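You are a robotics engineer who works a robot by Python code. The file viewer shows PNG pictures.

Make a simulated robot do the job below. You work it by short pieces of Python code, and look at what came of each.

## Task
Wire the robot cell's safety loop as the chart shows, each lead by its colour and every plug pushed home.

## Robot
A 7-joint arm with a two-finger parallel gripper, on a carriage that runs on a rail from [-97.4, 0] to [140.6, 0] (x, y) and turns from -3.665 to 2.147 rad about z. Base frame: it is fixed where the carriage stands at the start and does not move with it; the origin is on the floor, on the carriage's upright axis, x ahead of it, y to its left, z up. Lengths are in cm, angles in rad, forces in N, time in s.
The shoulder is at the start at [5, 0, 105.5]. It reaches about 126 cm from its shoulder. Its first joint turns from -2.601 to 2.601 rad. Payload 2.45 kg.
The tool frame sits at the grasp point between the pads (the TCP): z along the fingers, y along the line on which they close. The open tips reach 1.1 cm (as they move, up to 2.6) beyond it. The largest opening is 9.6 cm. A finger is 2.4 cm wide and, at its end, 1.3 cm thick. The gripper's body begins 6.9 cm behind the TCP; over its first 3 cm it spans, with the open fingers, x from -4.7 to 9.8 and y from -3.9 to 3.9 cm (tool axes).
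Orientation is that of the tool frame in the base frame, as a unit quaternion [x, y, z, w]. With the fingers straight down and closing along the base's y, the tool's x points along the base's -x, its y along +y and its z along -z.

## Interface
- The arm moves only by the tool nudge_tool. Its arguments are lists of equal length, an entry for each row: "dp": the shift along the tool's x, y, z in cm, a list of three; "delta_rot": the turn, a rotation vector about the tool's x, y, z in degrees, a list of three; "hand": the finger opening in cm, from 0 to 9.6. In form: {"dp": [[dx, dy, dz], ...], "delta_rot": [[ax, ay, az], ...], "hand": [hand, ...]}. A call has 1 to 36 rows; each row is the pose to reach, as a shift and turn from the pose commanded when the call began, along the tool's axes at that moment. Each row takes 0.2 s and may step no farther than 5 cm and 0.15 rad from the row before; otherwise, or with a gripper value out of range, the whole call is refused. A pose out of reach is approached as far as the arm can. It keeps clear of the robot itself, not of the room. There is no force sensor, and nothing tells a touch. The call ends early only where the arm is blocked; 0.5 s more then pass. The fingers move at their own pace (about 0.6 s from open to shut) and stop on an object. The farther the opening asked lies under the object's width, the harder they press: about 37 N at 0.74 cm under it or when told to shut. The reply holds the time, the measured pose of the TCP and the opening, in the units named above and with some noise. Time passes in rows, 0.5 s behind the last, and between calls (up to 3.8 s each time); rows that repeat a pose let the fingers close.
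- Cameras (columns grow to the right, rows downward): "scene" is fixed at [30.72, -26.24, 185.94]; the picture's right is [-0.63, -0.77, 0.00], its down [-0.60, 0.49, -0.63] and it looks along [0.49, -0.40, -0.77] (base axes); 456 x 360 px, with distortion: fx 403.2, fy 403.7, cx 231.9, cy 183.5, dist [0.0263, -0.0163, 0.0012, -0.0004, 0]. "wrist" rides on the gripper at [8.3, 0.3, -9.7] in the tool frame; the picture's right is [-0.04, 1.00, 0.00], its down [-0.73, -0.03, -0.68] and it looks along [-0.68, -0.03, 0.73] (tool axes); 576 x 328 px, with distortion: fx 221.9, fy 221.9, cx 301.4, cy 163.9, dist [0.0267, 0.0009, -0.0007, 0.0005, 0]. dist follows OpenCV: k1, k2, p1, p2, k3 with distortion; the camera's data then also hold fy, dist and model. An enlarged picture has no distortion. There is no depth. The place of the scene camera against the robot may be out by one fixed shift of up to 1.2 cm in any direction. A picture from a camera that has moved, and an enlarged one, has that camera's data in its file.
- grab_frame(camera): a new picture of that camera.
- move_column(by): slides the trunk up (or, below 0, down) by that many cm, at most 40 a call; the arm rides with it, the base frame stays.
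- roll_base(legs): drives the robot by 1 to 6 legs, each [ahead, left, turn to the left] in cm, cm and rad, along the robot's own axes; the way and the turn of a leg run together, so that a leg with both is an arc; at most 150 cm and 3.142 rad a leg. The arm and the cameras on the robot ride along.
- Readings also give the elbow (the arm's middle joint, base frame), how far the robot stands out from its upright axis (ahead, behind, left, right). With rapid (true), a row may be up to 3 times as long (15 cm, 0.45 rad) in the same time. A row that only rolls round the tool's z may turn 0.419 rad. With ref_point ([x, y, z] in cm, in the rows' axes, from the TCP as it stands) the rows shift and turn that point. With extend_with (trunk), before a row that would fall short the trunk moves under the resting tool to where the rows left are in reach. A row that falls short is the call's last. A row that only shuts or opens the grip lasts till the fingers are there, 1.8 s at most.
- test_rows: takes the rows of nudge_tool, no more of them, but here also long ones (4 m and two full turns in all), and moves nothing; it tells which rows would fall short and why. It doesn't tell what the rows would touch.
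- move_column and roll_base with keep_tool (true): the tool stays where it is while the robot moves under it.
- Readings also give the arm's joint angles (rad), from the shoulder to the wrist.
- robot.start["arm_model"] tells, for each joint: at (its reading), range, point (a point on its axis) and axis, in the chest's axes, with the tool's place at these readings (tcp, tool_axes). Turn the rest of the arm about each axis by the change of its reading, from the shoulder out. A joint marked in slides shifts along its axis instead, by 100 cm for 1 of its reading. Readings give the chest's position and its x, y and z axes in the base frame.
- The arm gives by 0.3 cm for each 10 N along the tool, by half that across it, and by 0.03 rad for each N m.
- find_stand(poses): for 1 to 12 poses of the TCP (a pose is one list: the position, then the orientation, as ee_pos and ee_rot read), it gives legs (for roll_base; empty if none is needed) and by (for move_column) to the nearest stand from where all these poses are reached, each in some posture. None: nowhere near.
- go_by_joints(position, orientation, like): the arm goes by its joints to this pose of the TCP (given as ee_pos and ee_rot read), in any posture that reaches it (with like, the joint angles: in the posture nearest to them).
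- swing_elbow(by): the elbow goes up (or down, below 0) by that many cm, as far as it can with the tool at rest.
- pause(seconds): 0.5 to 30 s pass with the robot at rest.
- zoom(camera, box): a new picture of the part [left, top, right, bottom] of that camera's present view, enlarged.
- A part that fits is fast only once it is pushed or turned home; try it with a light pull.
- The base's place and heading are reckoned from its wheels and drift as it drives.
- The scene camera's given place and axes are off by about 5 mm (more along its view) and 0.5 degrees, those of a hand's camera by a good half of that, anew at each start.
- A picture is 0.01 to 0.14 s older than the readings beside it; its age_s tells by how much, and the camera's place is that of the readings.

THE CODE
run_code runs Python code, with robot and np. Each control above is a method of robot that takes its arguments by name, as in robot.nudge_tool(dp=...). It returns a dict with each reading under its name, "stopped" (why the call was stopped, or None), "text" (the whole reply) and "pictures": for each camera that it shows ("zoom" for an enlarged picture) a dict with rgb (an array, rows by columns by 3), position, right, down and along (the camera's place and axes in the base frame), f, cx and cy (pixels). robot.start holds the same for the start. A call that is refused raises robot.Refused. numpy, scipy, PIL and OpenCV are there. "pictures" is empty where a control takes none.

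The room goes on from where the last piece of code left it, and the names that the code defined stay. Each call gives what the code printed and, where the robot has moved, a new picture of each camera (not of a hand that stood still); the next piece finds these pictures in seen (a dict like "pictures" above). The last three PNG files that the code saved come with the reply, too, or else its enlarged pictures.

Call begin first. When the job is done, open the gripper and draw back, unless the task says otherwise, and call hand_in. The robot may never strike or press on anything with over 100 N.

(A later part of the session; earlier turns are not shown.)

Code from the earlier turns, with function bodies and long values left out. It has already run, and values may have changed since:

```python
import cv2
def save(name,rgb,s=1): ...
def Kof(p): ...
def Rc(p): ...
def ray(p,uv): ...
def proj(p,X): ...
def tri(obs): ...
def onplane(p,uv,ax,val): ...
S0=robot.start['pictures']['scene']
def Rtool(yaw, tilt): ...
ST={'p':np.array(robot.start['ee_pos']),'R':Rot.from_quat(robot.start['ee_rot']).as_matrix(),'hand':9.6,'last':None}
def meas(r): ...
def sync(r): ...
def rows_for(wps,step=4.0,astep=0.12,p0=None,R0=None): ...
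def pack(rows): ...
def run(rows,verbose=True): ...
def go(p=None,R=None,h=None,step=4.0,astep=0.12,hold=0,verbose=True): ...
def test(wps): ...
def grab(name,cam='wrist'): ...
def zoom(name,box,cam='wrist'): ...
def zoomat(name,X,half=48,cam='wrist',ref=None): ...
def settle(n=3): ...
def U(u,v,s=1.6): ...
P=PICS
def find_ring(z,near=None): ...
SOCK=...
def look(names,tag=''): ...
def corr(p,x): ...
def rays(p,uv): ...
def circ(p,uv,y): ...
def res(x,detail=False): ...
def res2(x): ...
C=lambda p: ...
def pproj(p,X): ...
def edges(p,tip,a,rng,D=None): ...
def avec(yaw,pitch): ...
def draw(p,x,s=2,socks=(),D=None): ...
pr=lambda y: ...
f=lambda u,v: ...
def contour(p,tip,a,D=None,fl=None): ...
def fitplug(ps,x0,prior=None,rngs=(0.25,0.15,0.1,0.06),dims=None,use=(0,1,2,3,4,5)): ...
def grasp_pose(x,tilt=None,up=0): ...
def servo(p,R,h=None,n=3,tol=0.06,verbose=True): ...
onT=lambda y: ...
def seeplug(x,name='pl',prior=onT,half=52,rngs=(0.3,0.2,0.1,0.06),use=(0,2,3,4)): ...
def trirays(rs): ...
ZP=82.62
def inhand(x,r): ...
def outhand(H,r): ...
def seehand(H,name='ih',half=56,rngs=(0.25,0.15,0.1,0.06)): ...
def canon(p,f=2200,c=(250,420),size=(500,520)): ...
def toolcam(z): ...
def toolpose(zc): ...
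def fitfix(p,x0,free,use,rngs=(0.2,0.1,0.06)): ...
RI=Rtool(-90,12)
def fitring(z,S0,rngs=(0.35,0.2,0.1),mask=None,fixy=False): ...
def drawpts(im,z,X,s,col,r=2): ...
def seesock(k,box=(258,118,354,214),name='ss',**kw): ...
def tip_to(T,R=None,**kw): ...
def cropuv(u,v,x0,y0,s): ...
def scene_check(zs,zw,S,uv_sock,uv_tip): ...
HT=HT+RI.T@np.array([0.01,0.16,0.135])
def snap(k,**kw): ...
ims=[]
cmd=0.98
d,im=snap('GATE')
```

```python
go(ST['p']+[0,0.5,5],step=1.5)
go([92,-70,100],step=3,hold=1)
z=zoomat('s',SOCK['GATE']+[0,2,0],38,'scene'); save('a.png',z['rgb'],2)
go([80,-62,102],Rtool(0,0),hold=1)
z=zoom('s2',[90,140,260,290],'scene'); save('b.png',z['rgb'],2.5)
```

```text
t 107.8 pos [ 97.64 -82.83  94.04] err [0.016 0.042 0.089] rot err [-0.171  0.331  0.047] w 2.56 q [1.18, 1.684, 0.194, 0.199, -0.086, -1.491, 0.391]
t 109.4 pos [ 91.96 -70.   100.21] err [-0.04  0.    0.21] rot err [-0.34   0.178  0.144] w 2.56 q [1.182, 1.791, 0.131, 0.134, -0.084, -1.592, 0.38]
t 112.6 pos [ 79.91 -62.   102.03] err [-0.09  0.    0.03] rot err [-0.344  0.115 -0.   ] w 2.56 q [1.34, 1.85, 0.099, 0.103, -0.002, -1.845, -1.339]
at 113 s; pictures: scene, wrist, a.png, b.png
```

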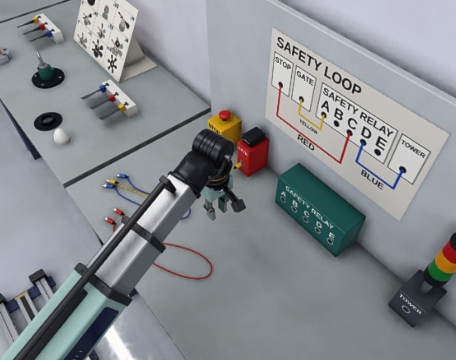

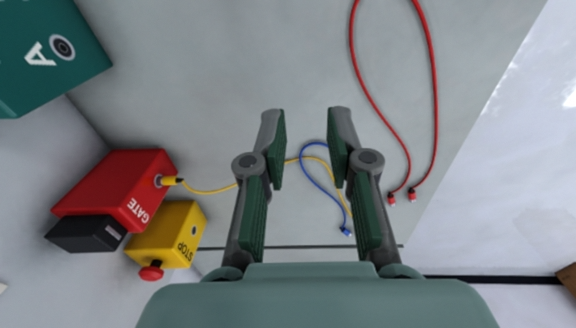

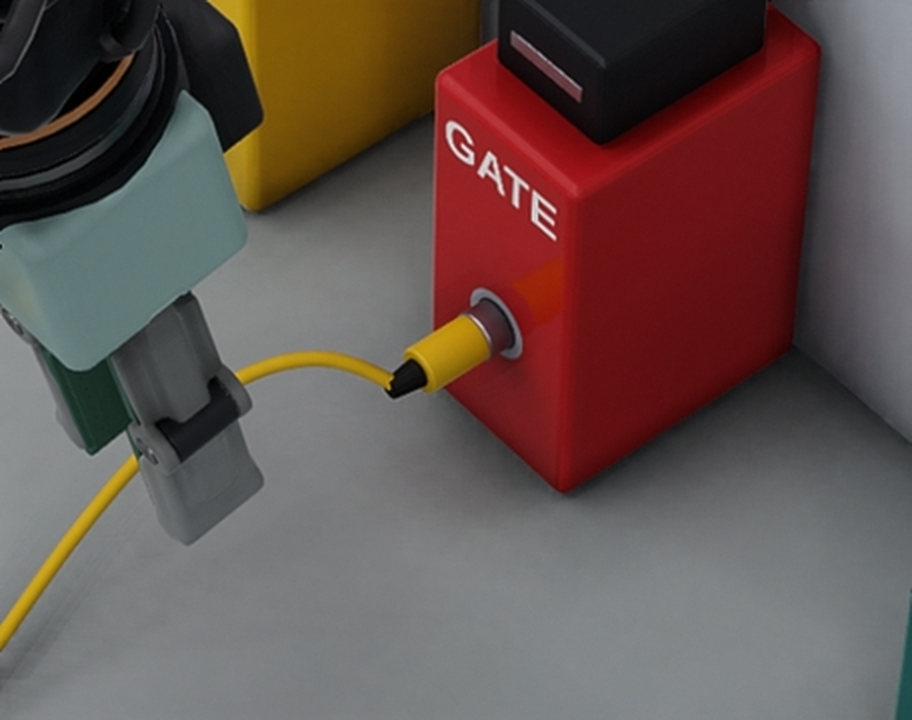

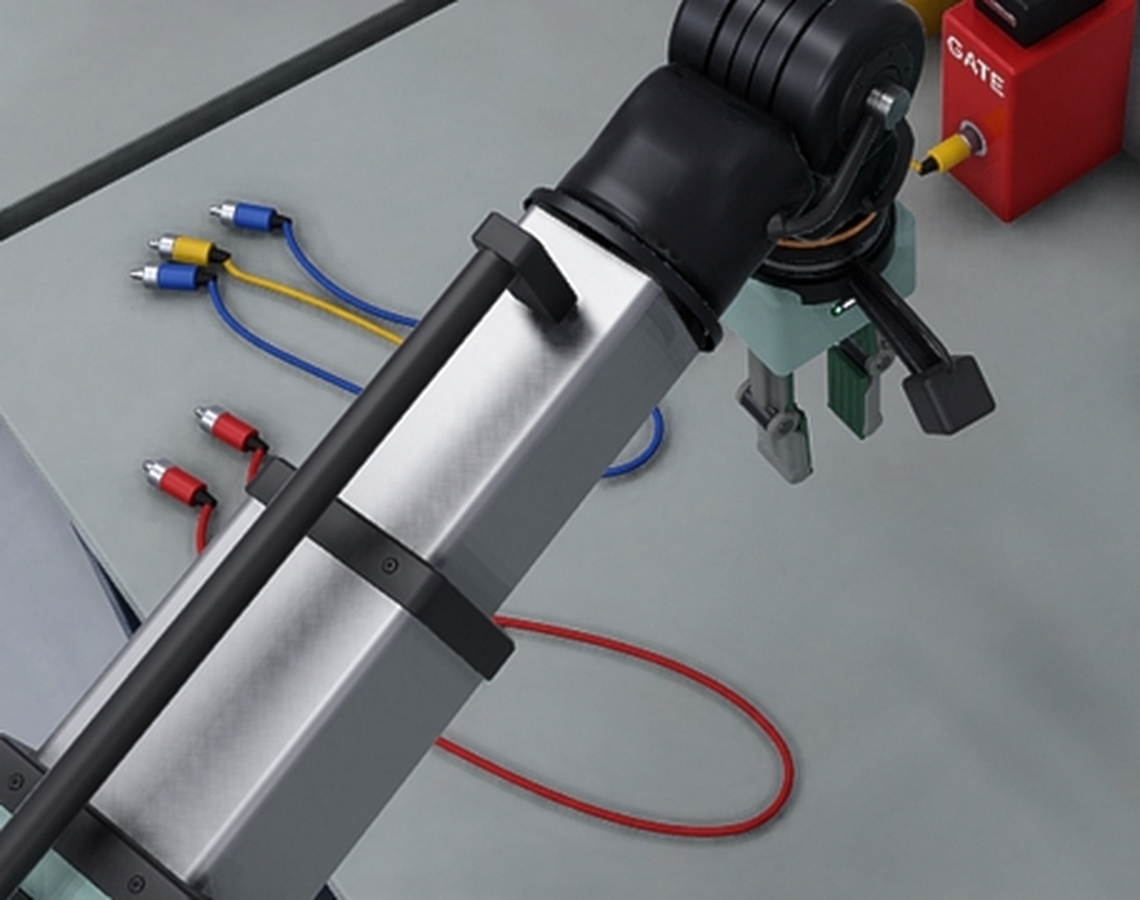

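```python
go([104,-57,100],Rtool(30,0),h=8,hold=1)
p=grab('w2'); z=zoom('w2z',[190,0,420,200]); save('a.png',z['rgb'],2)
z=zoom('w2y',[230,0,400,100]); save('b.png',z['rgb'],2)
```

```text
t 114.9 pos [104.09 -57.09  99.97] err [ 0.09 -0.09 -0.03] rot err [-0.17   0.192 -0.093] w 7.95 q [0.976, 1.801, 0.122, 0.127, -0.003, -1.799, -1.496]
at 115 s; pictures: scene, wrist, a.png, b.png
```

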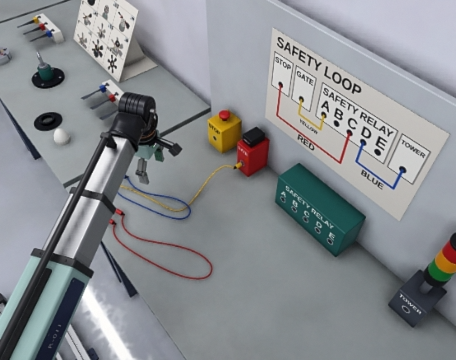

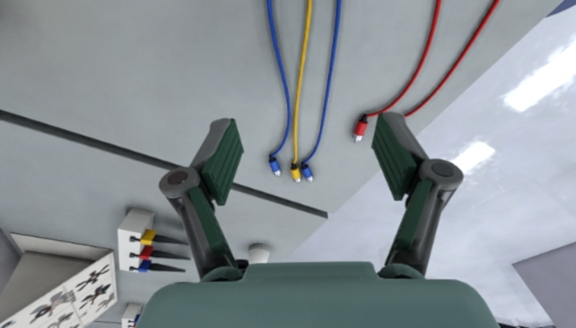

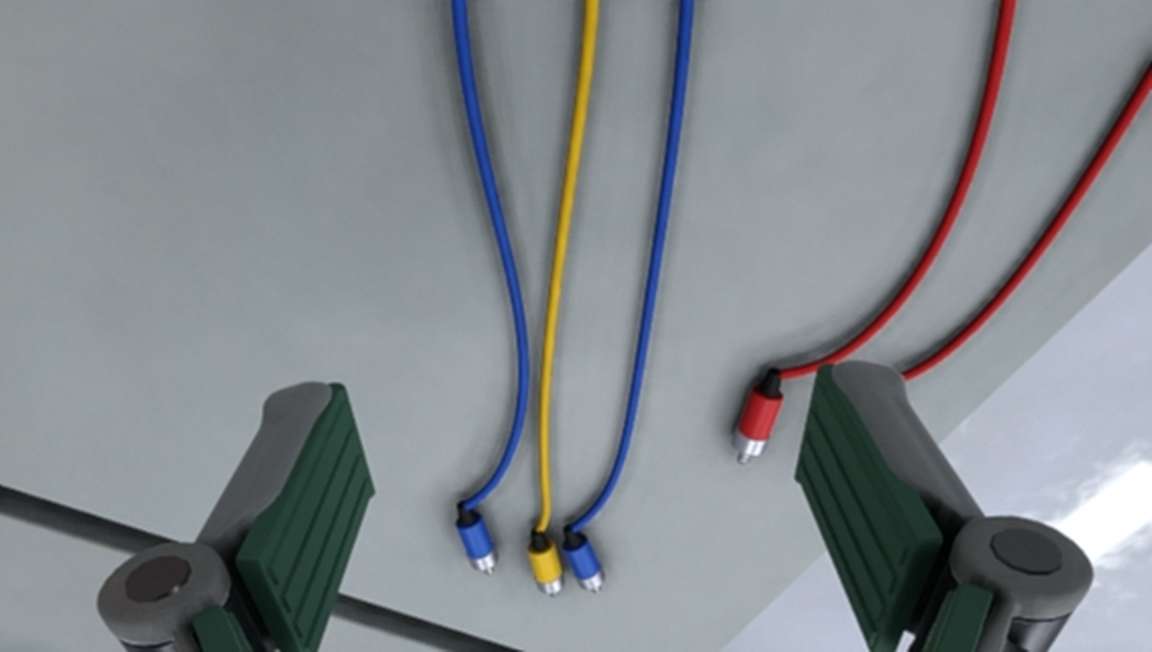

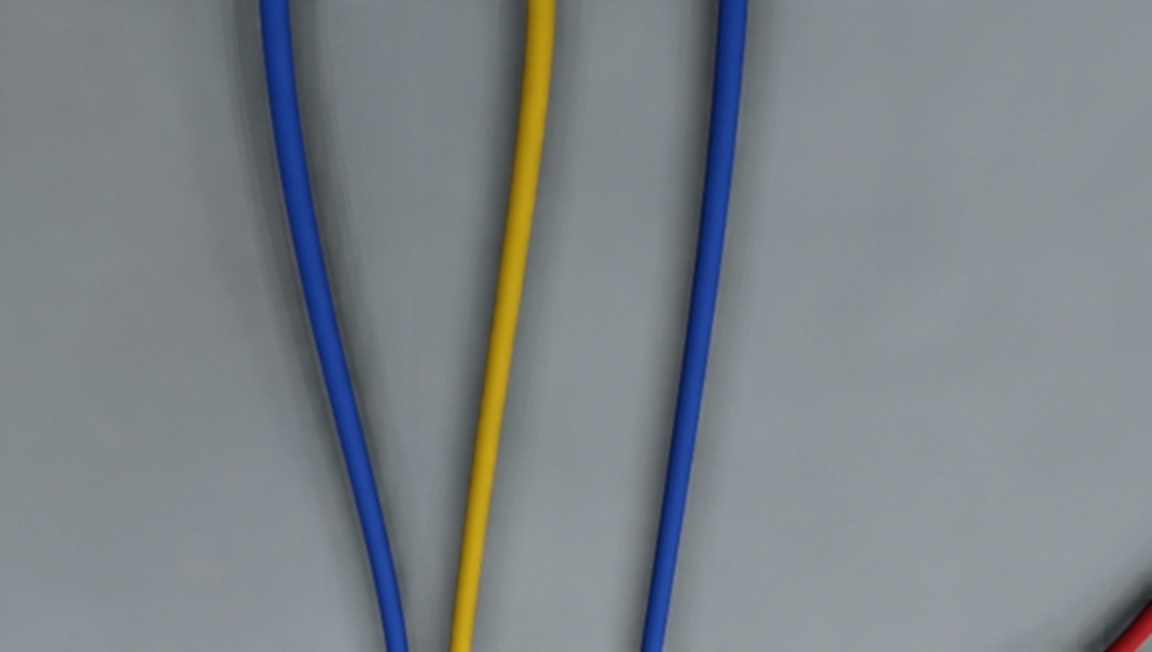

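```python
z=zoom('s3',[140,165,230,235],'scene'); save('a.png',z['rgb'],2)
zc=C(P['w2z'])
def manual(zc,tip,boot,s=2):
    a=onplane(zc,U(*tip,s),2,ZP);b=onplane(zc,U(*boot,s),2,ZP); d=a-b; print(a,b,np.linalg.norm(d)); y=np.arctan2(d[1],d[0])
    c=(a+b)/2; return np.r_[c+avec(y,0)*2.4,y,0]
xb2=manual(zc,(489,572),(465,507)); xy1=manual(zc,(553,596),(540,532)); xb1=manual(zc,(596,590),(571,531))
print(xb2,xy1,xb1)
```

```text
[123.287 -51.81   82.62 ] [119.712 -54.615  82.62 ] 4.544065882369946
[123.396 -48.01   82.62 ] [119.513 -50.693  82.62 ] 4.719581651364786
[121.912 -46.181  82.62 ] [118.745 -49.36   82.62 ] 4.48714286378667
[123.388 -51.731  82.62    0.665   0.   ] [123.429 -47.987  82.62    0.605   0.   ] [122.022 -46.07   82.62    0.787   0.   ]
at 115 s; pictures: a.png
```

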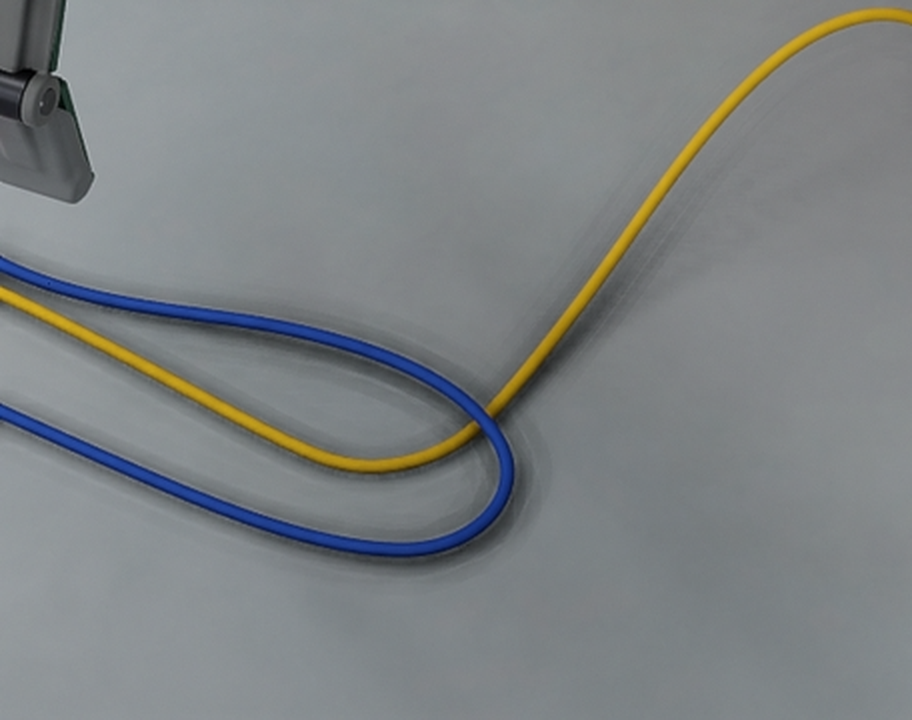

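```python
REF1=P['ss']; 
def seetab(x,name='pl',half=56,rngs=(0.3,0.2,0.1,0.06),use=(0,2,3,4)):
    c=np.array(x[:3])-avec(*x[3:5])*2.2
    z=C(zoomat(name,c,half,ref=C(grab('_')))); x=np.array(x,float); x[2]=ZP;x[4]=0
    y=fitfix(z,x,[0,1,3],use,rngs); tp,tR=toolpose(z)
    print('plug',y[:3],round(np.degrees(y[3]),2),fitfix.info,'in tool',tR.T@(y[:3]-tp),'tool-cmd',tp-ST['p']); return y,z
print([onplane(S0,uv,2,82.1) for uv in [(122,228),(150,240),(190,250),(211,266),(200,278),(116,237)]])
print('edge',[onplane(S0,uv,2,81.9) for uv in [(66,187),(100,238)]])
pg,Rg=grasp_pose(xb2,up=4)
go(pg+[0,0,4],Rg,2.3); go(pg,step=2,hold=2)
xb2,z=seetab(xb2,half=70,rngs=(0.45,0.3,0.2,0.1,0.06)); save('a.png',draw(z,xb2))
```

```text
[array([104.017, -42.937,  82.1  ]), array([ 95.008, -47.261,  82.1  ]), array([ 84.701, -54.502,  82.1  ]), array([ 76.702, -56.124,  82.1  ]), array([ 75.712, -51.518,  82.1  ]), array([102.337, -39.97 ,  82.1  ])]
edge [array([129.937, -36.738,  81.9  ]), array([105.193, -36.143,  81.9  ])]
t 116.4 pos [120.45 -53.95  92.9 ] err [-0.096  0.01   0.109] rot err [-0.087 -0.042 -0.341] w 2.3 q [0.834, 1.682, 0.154, 0.157, 0.209, -1.662, -1.471]
t 117.6 pos [120.48 -53.96  88.73] err [-0.066  0.    -0.061] rot err [-0.05  -0.15  -0.345] w 2.3 q [0.834, 1.628, 0.152, 0.155, 0.211, -1.607, -1.484]
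plug [123.4   -51.769  82.62 ] 39.17 (60, 0.0184) in tool [-2.268 -0.149  6.731] tool-cmd [-0.109  0.095 -0.064]
at 118 s; pictures: scene, wrist, a.png
```

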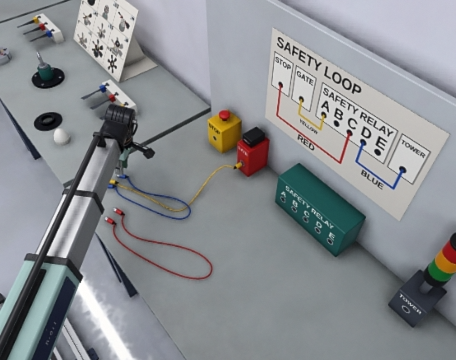

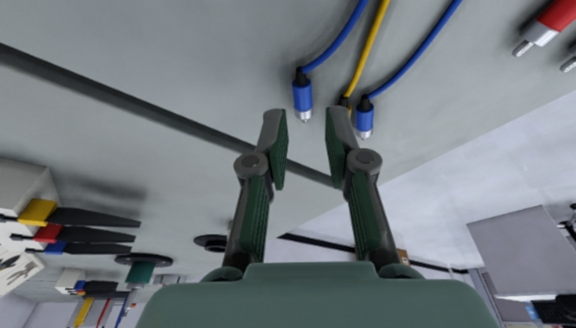

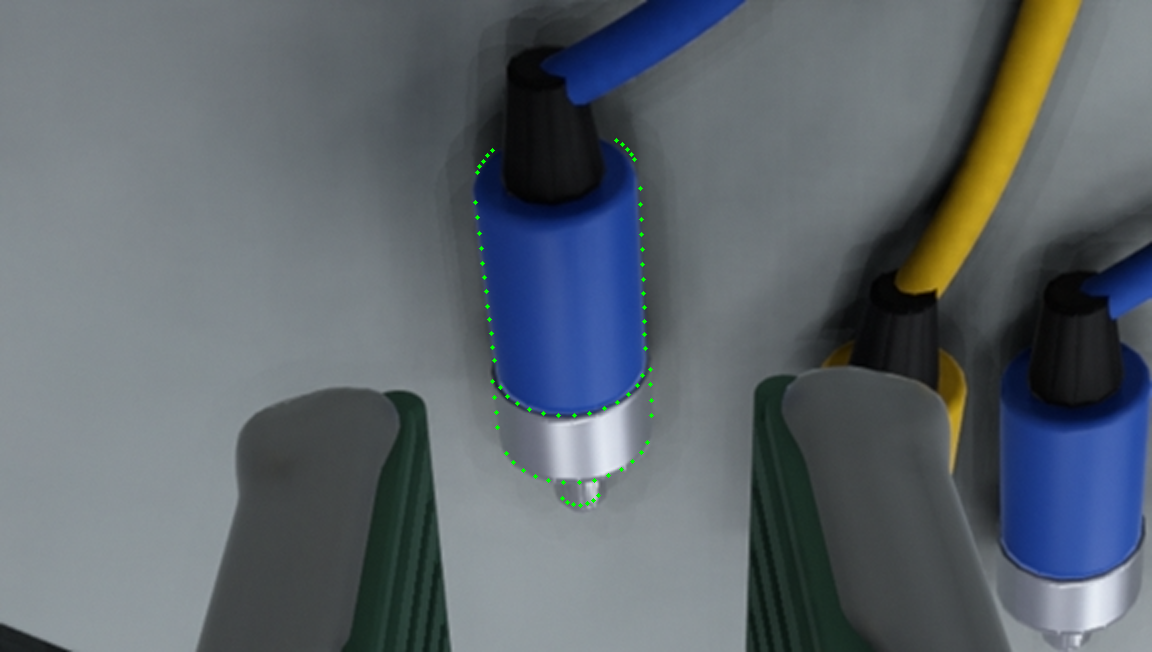

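```python
def descend(x,lat=0.0,ups=(1.3,0.0),zc=-0.05):
    for up in ups:
        z=C(P['pl']); tp,tR=toolpose(z)
        pg,Rg=grasp_pose(x,up=up)
        tgt=pg+(ST['p']-tp)*[1,1,0]+Rg[:,1]*lat+[0,0,zc]
        r=go(tgt,Rg,step=1.2,hold=2)
        if r['stopped']: break
        x,z=seetab(x,half=56,rngs=(0.25,0.15,0.1,0.06))
    return x,z
xb2,z=descend(xb2,lat=-0.08); save('a.png',draw(z,xb2))
```

```text
t 118.6 pos [120.58 -54.12  86.19] err [-0.18   0.086  0.149] rot err [-0.049 -0.201 -0.058] w 2.3 q [0.836, 1.593, 0.154, 0.157, 0.211, -1.58, -1.513]
plug [123.292 -51.79   82.62 ] 39.12 (60, 0.0189) in tool [-2.85   0.064  4.114] tool-cmd [-0.257  0.061  0.003]
t 119.5 pos [120.73 -54.21  84.93] err [-0.067 -0.018  0.189] rot err [-0.049 -0.201 -0.008] w 2.3 q [0.834, 1.578, 0.154, 0.157, 0.211, -1.562, -1.515]
plug [123.407 -51.859  82.62 ] 39.01 (60, 0.0197) in tool [-2.951  0.102  2.79 ] tool-cmd [-0.024  0.072 -0.011]
at 120 s; pictures: scene, wrist, a.png
```

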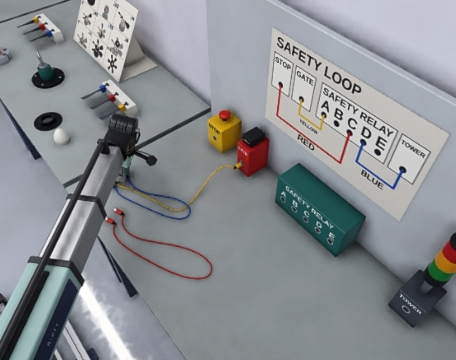

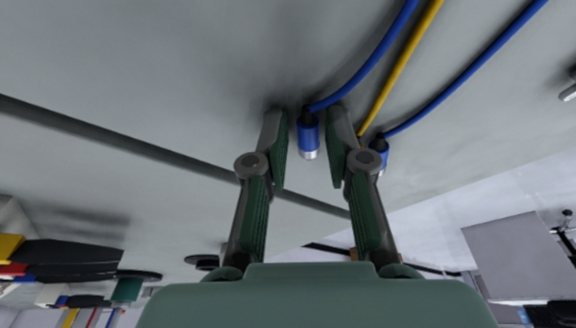

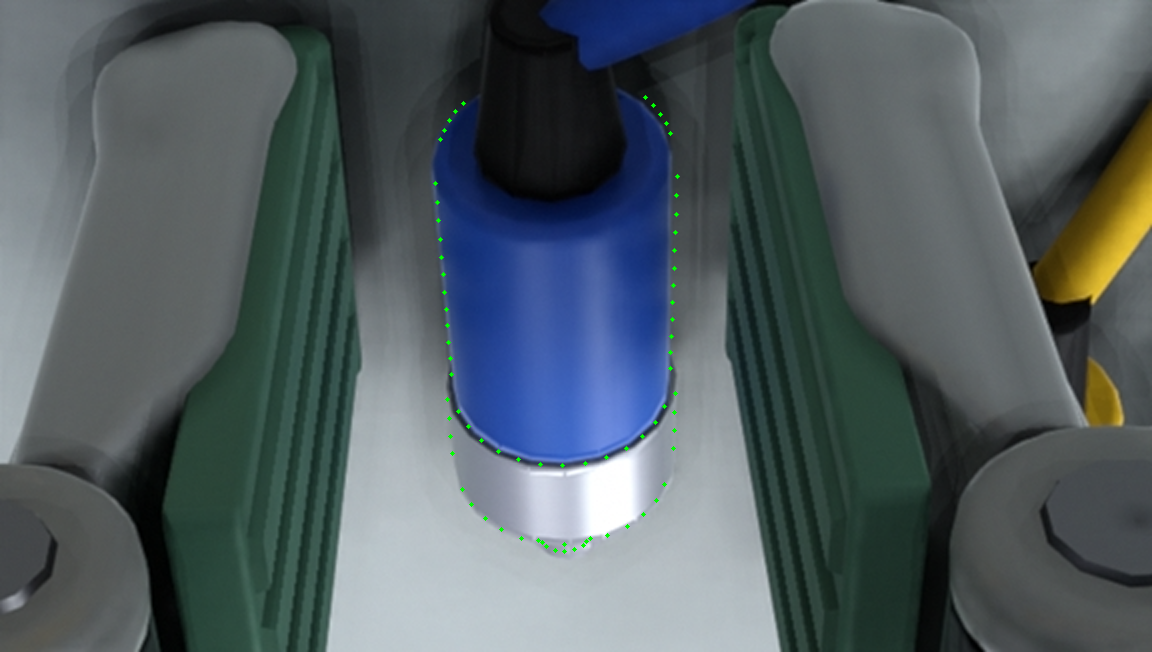

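```python
BOX=(258,118,354,214); HT1=HT.copy()
def handfit(z,H0,pitch=-12.):
    # pose in tool axes: returns the collar centre's ray from the camera; depth kept
    q=toolcam(z); q.pop('sm',None)
    A=np.diag([-1,1,-1.]); q['position']=A@q['position']
    for k in('right','down','along'): q[k]=A@q[k]
    x=fitfix(q,np.r_[A@H0,0,np.radians(pitch)],[0,1],(2,3),(0.3,0.2,0.1,0.06))
    return A@x[:3],x,q
hb,_,_=handfit(REF1,HT1); BIAS=HT1-hb; print('ref bias',BIAS,fitfix.info)
def grip(x,lift=3.0):
    zs=[meas(ST['last'])[0][2],toolpose(C(P['pl']))[0][2]]
    r=go(h=0.0,hold=3); z=zoom('ih0',BOX); zs+=[meas(r)[0][2],toolpose(C(z))[0][2]]
    print('z readings',np.array(zs),np.mean(zs)); 
    r=go(ST['p']+[0,0,lift],step=1,hold=2); z=zoom('ih',BOX)
    return np.mean(zs),r
def tip_in_hand(zmean,z,zeff=82.72,tilt=12.):
    s,c=np.sin(np.radians(tilt)),np.cos(np.radians(tilt)); H=HT1.copy()
    for i in range(3):
        H[2]=((zmean-zeff)-H[0]*s)/c
        H,x,q=handfit(z,H,-tilt); H=H+BIAS
    print('HT',H,fitfix.info); return H,draw(q,x,2)
zm,r=grip(xb2)
HT,im=tip_in_hand(zm,P['ih'])
crop=lambda p:cv2.resize(p['rgb'][0:170,200:380],None,fx=2.5,fy=2.5,interpolation=cv2.INTER_CUBIC)
save('a.png',np.hstack([crop(REF1),crop(P['ih0']),crop(P['ih'])])); save('b.png',im)
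```

```text
ref bias [-0.095 -0.045  0.   ] (26, 0.0079)
t 120.9 pos [120.72 -54.2   84.92] err [-0.077 -0.008  0.179] rot err [-0.049 -0.201 -0.008] w 1.4 q [0.834, 1.576, 0.154, 0.157, 0.211, -1.562, -1.515]
z readings [84.93  84.731 84.92  84.71 ] 84.82261992912287
t 122.1 pos [120.83 -54.14  87.75] err [0.033 0.052 0.009] rot err [-0.049 -0.201 -0.008] w 1.4 q [0.834, 1.614, 0.155, 0.159, 0.211, -1.599, -1.508]
HT [-3.062 -0.079  2.8  ] (26, 0.0118)
at 122 s; pictures: scene, wrist, a.png, b.png
```

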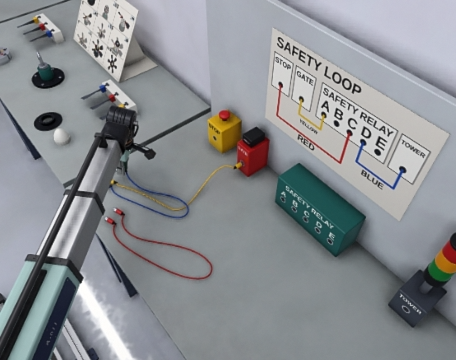

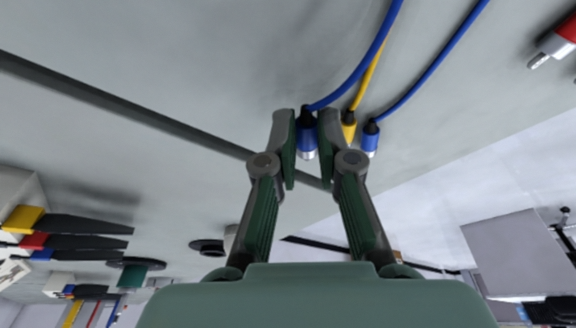

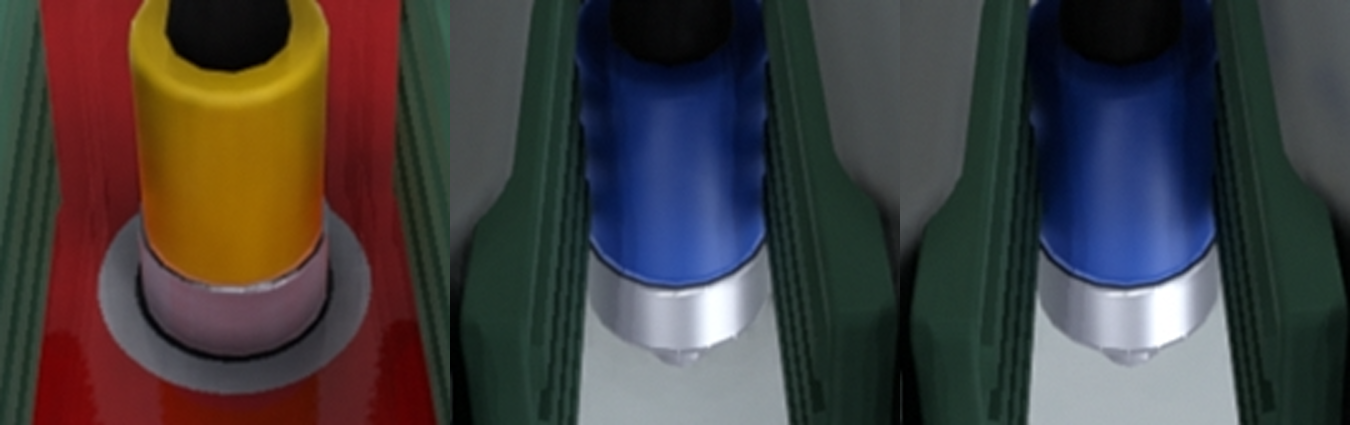

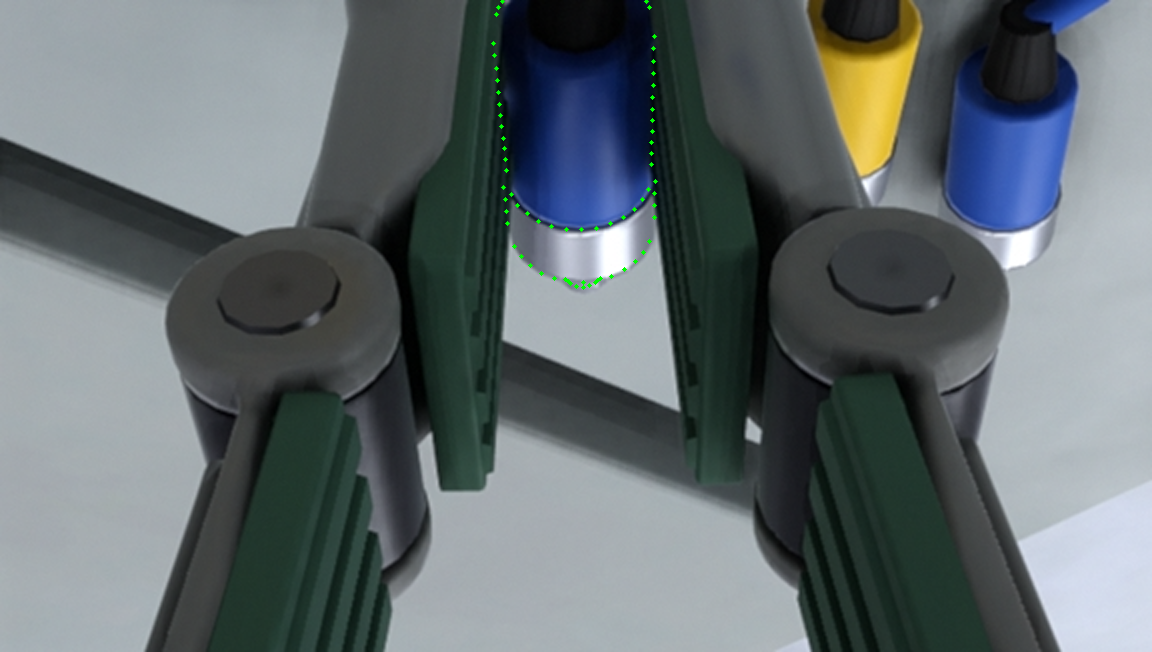

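```python
hb,_,_=handfit(P['ihf'],HT1); BIAS=(HT1-hb)*[1,0,1]; print('ref',hb,'bias',BIAS,fitfix.info)
HT,im=tip_in_hand(zm,P['ih'])
sc=[]
def shot(box=(90,130,330,320)):
    z=zoom('sx',box,'scene'); sc.append(z['rgb']); return z
go([118,-62,100],Rtool(15,12),step=2,astep=0.08); shot()
go([100,-68,106],Rtool(-30,12),step=2,astep=0.08,hold=1); shot()
save('a.png',np.hstack(sc),1.5)
```

```text
ref [-3.036 -0.004  2.745] bias [-0.006  0.     0.   ] (26, 0.0116)
HT [-2.954 -0.034  2.778] (26, 0.0086)
t 124.6 pos [117.99 -62.06  99.98] err [-0.01 -0.06 -0.02] rot err [ 0.195 -0.131 -0.19 ] w 1.4 q [0.922, 1.765, 0.175, 0.178, 0.195, -1.682, -1.147]
t 127.2 pos [ 99.85 -68.   106.06] err [-0.15  0.    0.06] rot err [-0.12   0.033  0.154] w 1.4 q [1.134, 1.862, 0.147, 0.15, 0.119, -1.686, -0.586]
at 127 s; pictures: scene, wrist, a.png
```

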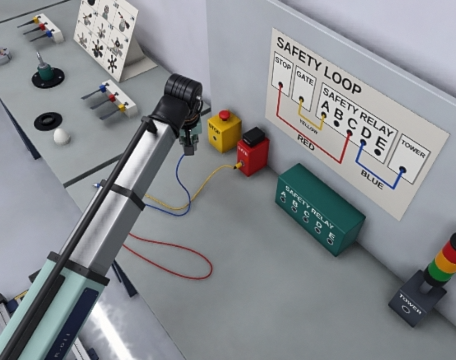

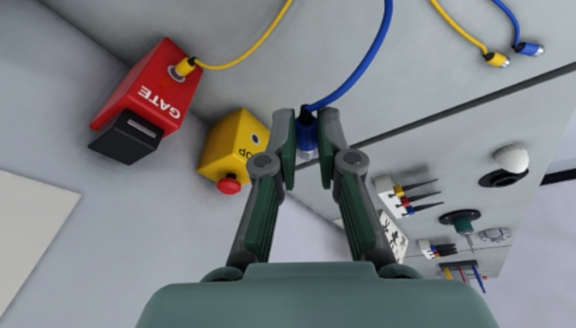

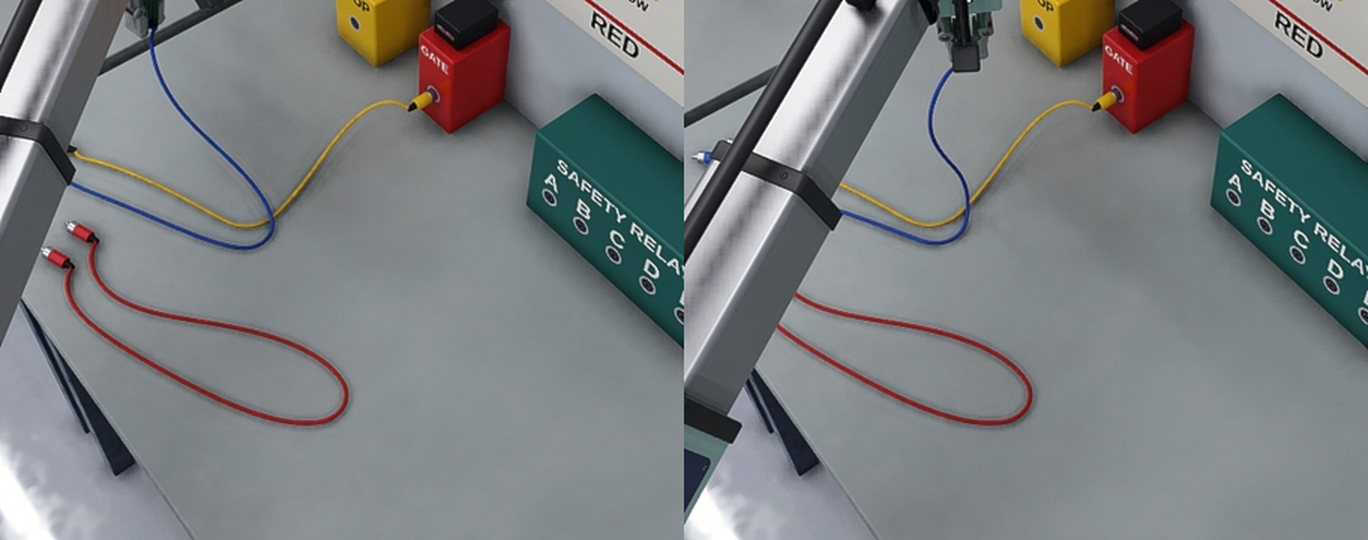

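```python
sc=[]
go([84,-70,110],Rtool(-50,12),step=2,astep=0.08,hold=1); shot((80,130,320,320))
go([68,-71,108],Rtool(-70,12),step=2,astep=0.08,hold=1); shot((80,130,320,320))
save('a.png',np.hstack(sc),1.5)
```

```text
t 129.5 pos [ 83.95 -69.9  110.06] err [-0.05  0.1   0.06] rot err [-0.048 -0.141  0.023] w 1.4 q [1.339, 1.932, 0.134, 0.136, 0.096, -1.742, -0.438]
t 131.9 pos [ 67.9  -70.96 108.09] err [-0.1   0.04  0.09] rot err [-0.006 -0.168  0.24 ] w 1.4 q [1.557, 1.913, 0.122, 0.126, 0.073, -1.714, -0.316]
at 132 s; pictures: scene, wrist, a.png
```

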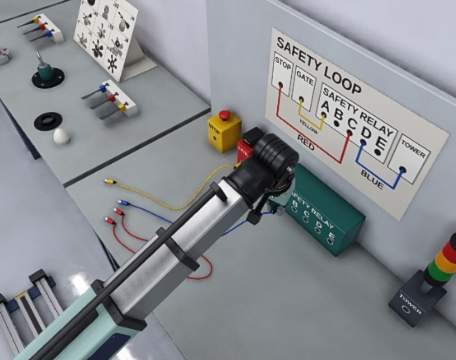

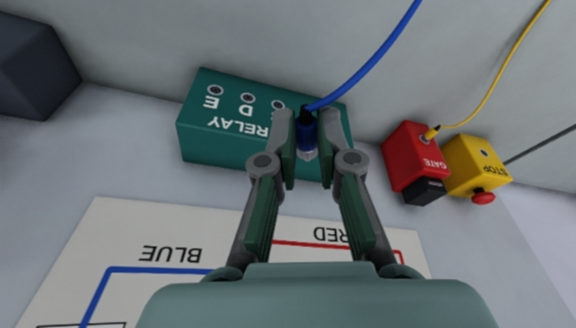

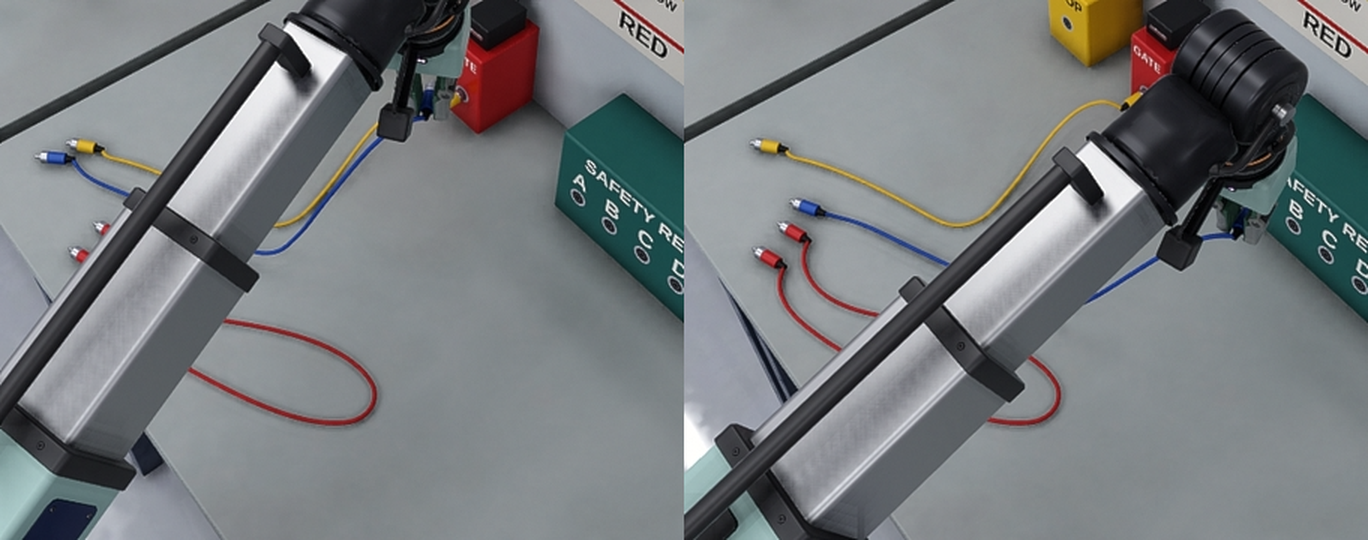

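```python
sc=[]
go([55,-77,103],Rtool(-80,12),step=2,astep=0.08,hold=1); shot((80,130,320,320))
go([38,-75,95],RI,step=2,astep=0.08,hold=1); shot((80,130,320,320))
save('b.png',np.hstack(sc),1.5)
tip_to(SOCK['TOWER']+[0,3,0],step=2,hold=2)
d,im,z=seesock('TOWER'); save('a.png',im)
z=zoomat('s',SOCK['TOWER']+[0,3,0],38,'scene'); save('c.png',z['rgb'],2)
```

```text
t 136.0 pos [ 54.86 -76.88 103.16] err [-0.14  0.12  0.16] rot err [-0.152  0.126 -0.143] w 1.4 q [1.724, 1.824, 0.147, 0.15, 0.065, -1.621, -0.312]
t 138.7 pos [ 37.93 -74.86  95.15] err [-0.07  0.14  0.15] rot err [-0.26   0.081 -0.008] w 1.4 q [1.943, 1.714, 0.148, 0.152, 0.077, -1.513, -0.365]
t 140.6 pos [ 33.68 -79.44  89.16] err [0.031 0.034 0.129] rot err [-0.34   0.161 -0.017] w 1.4 q [1.97, 1.63, 0.175, 0.178, 0.082, -1.433, -0.4]
TOWER S [ 33.612 -85.834  86.983] dS [-0.003  0.106  0.055] (136, 144) socket - tip [-0.105 -2.996 -0.117] tool-cmd [0.105 0.114 0.152]
at 141 s; pictures: scene, wrist, b.png, a.png, c.png
```

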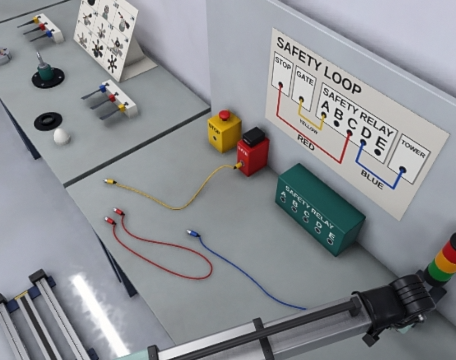

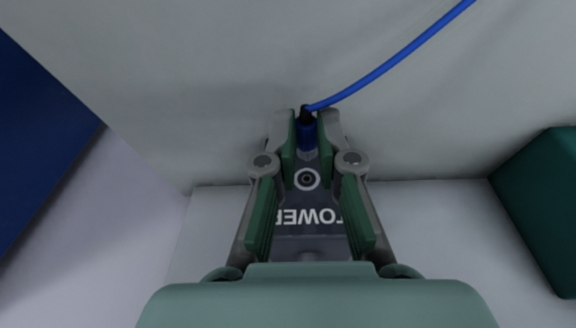

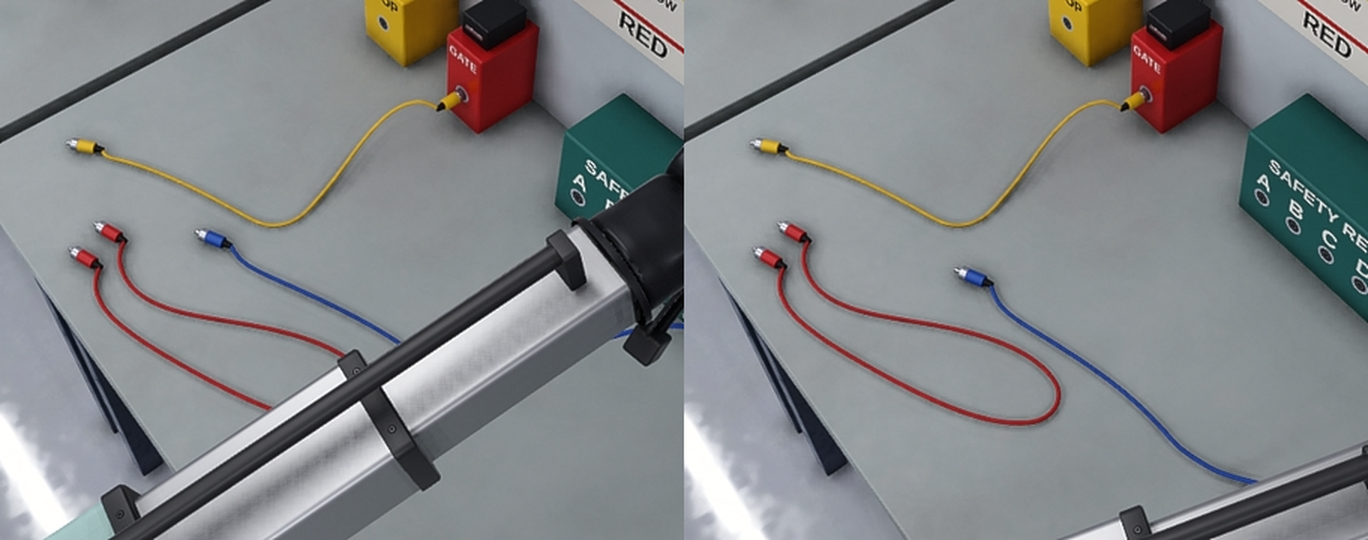

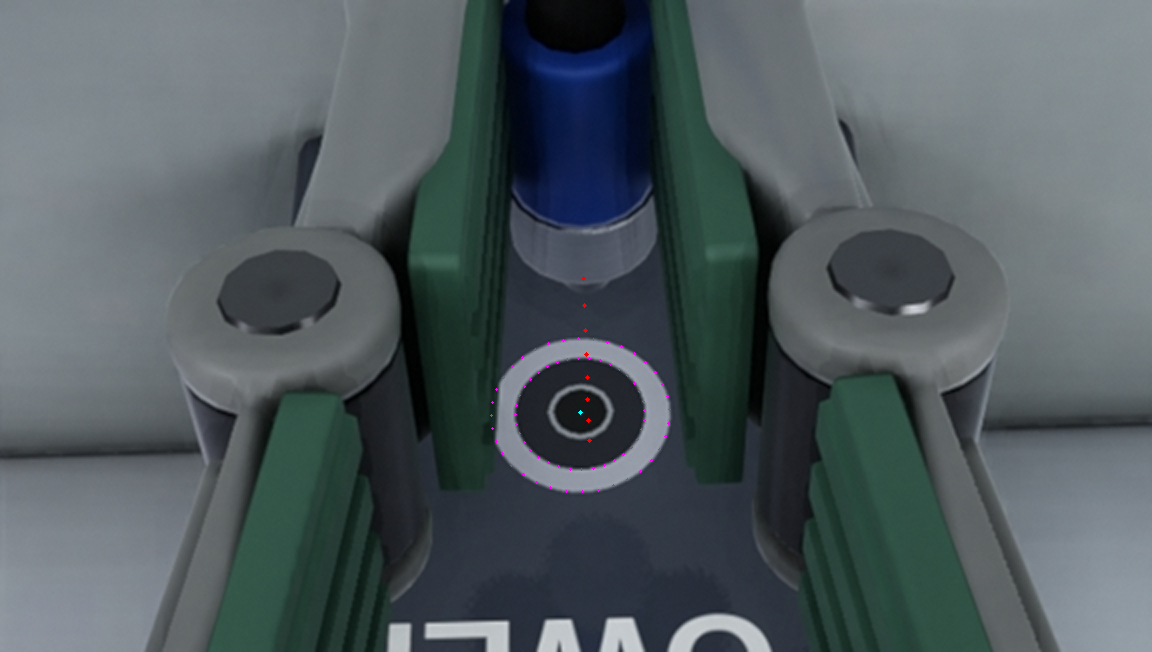

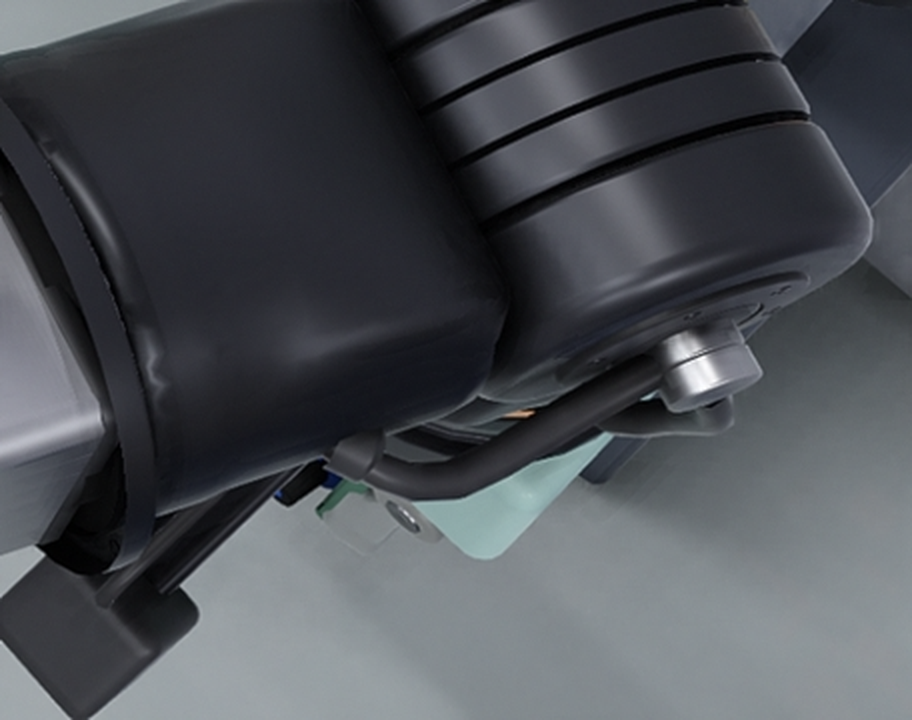

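```python
def wsnap(k,**kw):
    d,im,z=seesock(k,**kw); return d,im[0:460,420:760]
def approach(k,d):
    ims=[]
    go(ST['p']+d+[0,1.2,0],step=1,hold=2); d,im=wsnap(k); ims.append(im)
    go(ST['p']+d+[0,0.35,0],step=0.5,hold=2); d,im=wsnap(k); ims.append(im)
    cmd=0.55
    go(ST['p']+[d[0]*0.8,d[1]-cmd,d[2]*0.6],step=0.3,hold=2); d,im=wsnap(k); ims.append(im); print('cmd',cmd,'seen',d[1])
    return d,cmd,ims
d,cmd,ims=approach('TOWER',d); save('a.png',np.hstack(ims))
```

```text
t 141.5 pos [ 33.58 -81.2   89.02] err [0.036 0.07  0.106] rot err [-0.34   0.161 -0.017] w 1.4 q [1.965, 1.628, 0.183, 0.187, 0.08, -1.429, -0.394]
TOWER S [ 33.692 -85.893  86.977] dS [0.078 0.047 0.049] (109, 128) socket - tip [ 0.072 -1.283  0.027] tool-cmd [0.106 0.132 0.129]
t 142.6 pos [ 33.51 -82.34  89.04] err [-0.106 -0.138  0.099] rot err [-0.251  0.089  0.072] w 1.4 q [1.96, 1.627, 0.188, 0.19, 0.08, -1.428, -0.389]
TOWER S [ 33.587 -85.953  86.891] dS [-0.028 -0.013 -0.037] (69, 93) socket - tip [ 0.12  -0.22   0.065] tool-cmd [-0.109 -0.057 -0.023]
t 143.7 pos [ 33.5  -82.76  88.91] err [-0.212  0.212 -0.07 ] rot err [-0.018  0.161 -0.017] w 1.4 q [1.957, 1.627, 0.192, 0.194, 0.077, -1.433, -0.386]
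TOWER S [ 33.624 -86.102  86.879] dS [ 0.009 -0.162 -0.049] (67, 74) socket - tip [ 0.036  0.186 -0.052] tool-cmd [-0.09   0.152  0.051]
cmd 0.55 seen 0.18635594087665197
at 144 s; pictures: scene, wrist, a.png
```

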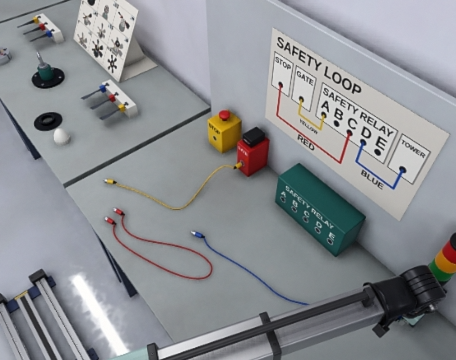

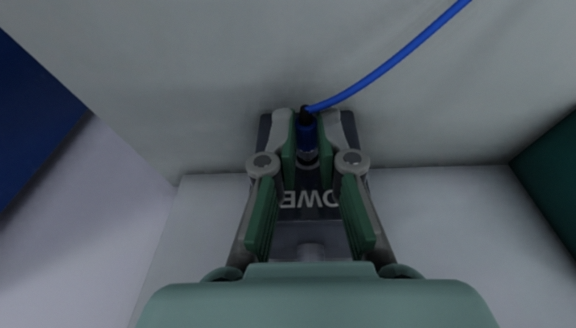

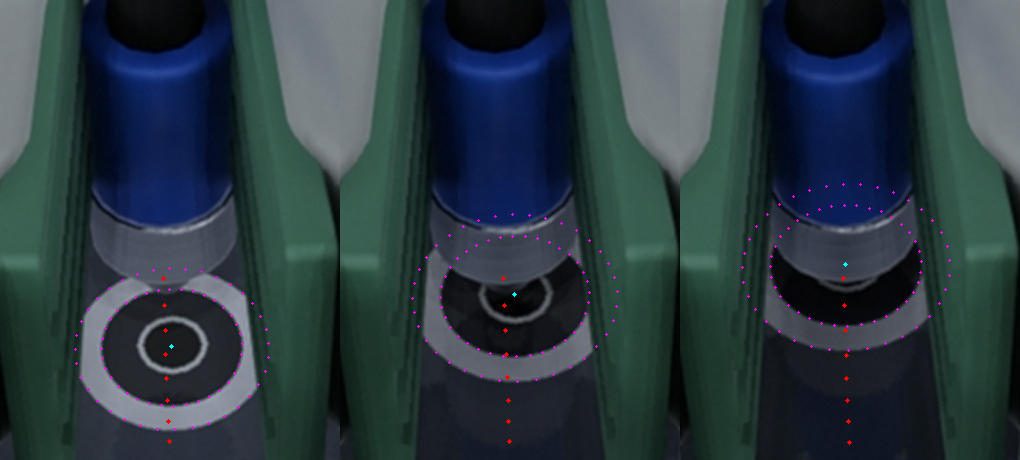

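```python
def push(k,cmd,upto=1.8,maxlag=0.85):
    ims=[]
    while cmd<upto-0.01:
        st=min(0.32,upto-cmd); r=go(ST['p']+[0,-st,0],step=0.32,hold=2); cmd+=st
        d,im=wsnap(k); ims.append(im); print('cmd',round(cmd,2),'seen',round(d[1],2))
        if r['stopped'] or cmd-d[1]>maxlag: break
    return d,cmd,ims
d,cmd,ims=push('TOWER',cmd); save('a.png',np.hstack(ims))
```

```text
t 144.6 pos [ 33.55 -82.83  88.89] err [-0.162  0.462 -0.09 ] rot err [ 0.224  0.081 -0.008] w 1.4 q [1.955, 1.627, 0.192, 0.195, 0.075, -1.435, -0.384]
TOWER S [ 33.431 -86.073  86.834] dS [-0.183 -0.133 -0.094] (62, 71) socket - tip [ 0.028  0.273 -0.098] tool-cmd [-0.278  0.406  0.068]
cmd 0.87 seen 0.27
t 145.3 pos [ 33.66 -83.02  89.14] err [-0.052  0.592  0.16 ] rot err [ 0.393  0.072 -0.089] w 1.4 q [1.955, 1.627, 0.194, 0.197, 0.073, -1.44, -0.38]
TOWER S [ 33.64  -86.045  86.886] dS [ 0.025 -0.104 -0.042] (53, 63) socket - tip [ 0.032  0.517 -0.036] tool-cmd [-0.057  0.498  0.075]
cmd 1.19 seen 0.52
t 146.0 pos [ 33.58 -83.42  89.18] err [-0.132  0.512  0.2  ] rot err [ 0.305  0.144 -0.178] w 1.4 q [1.953, 1.627, 0.195, 0.197, 0.072, -1.438, -0.379]
TOWER S [ 33.561 -85.754  87.15 ] dS [-0.054  0.186  0.222] (45, 57) socket - tip [0.032 1.061 0.084] tool-cmd [-0.134  0.565  0.219]
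cmd 1.51 seen 1.06
t 146.7 pos [ 33.57 -83.43  89.19] err [-0.142  0.792  0.21 ] rot err [ 0.716  0.072 -0.089] w 1.4 q [1.953, 1.627, 0.195, 0.199, 0.072, -1.443, -0.379]
TOWER S [ 33.662 -85.963  86.862] dS [ 0.048 -0.023 -0.066] (48, 62) socket - tip [ 0.03   0.875 -0.05 ] tool-cmd [-0.036  0.823  0.081]
cmd 1.8 seen 0.87
at 147 s; pictures: scene, wrist, a.png
```

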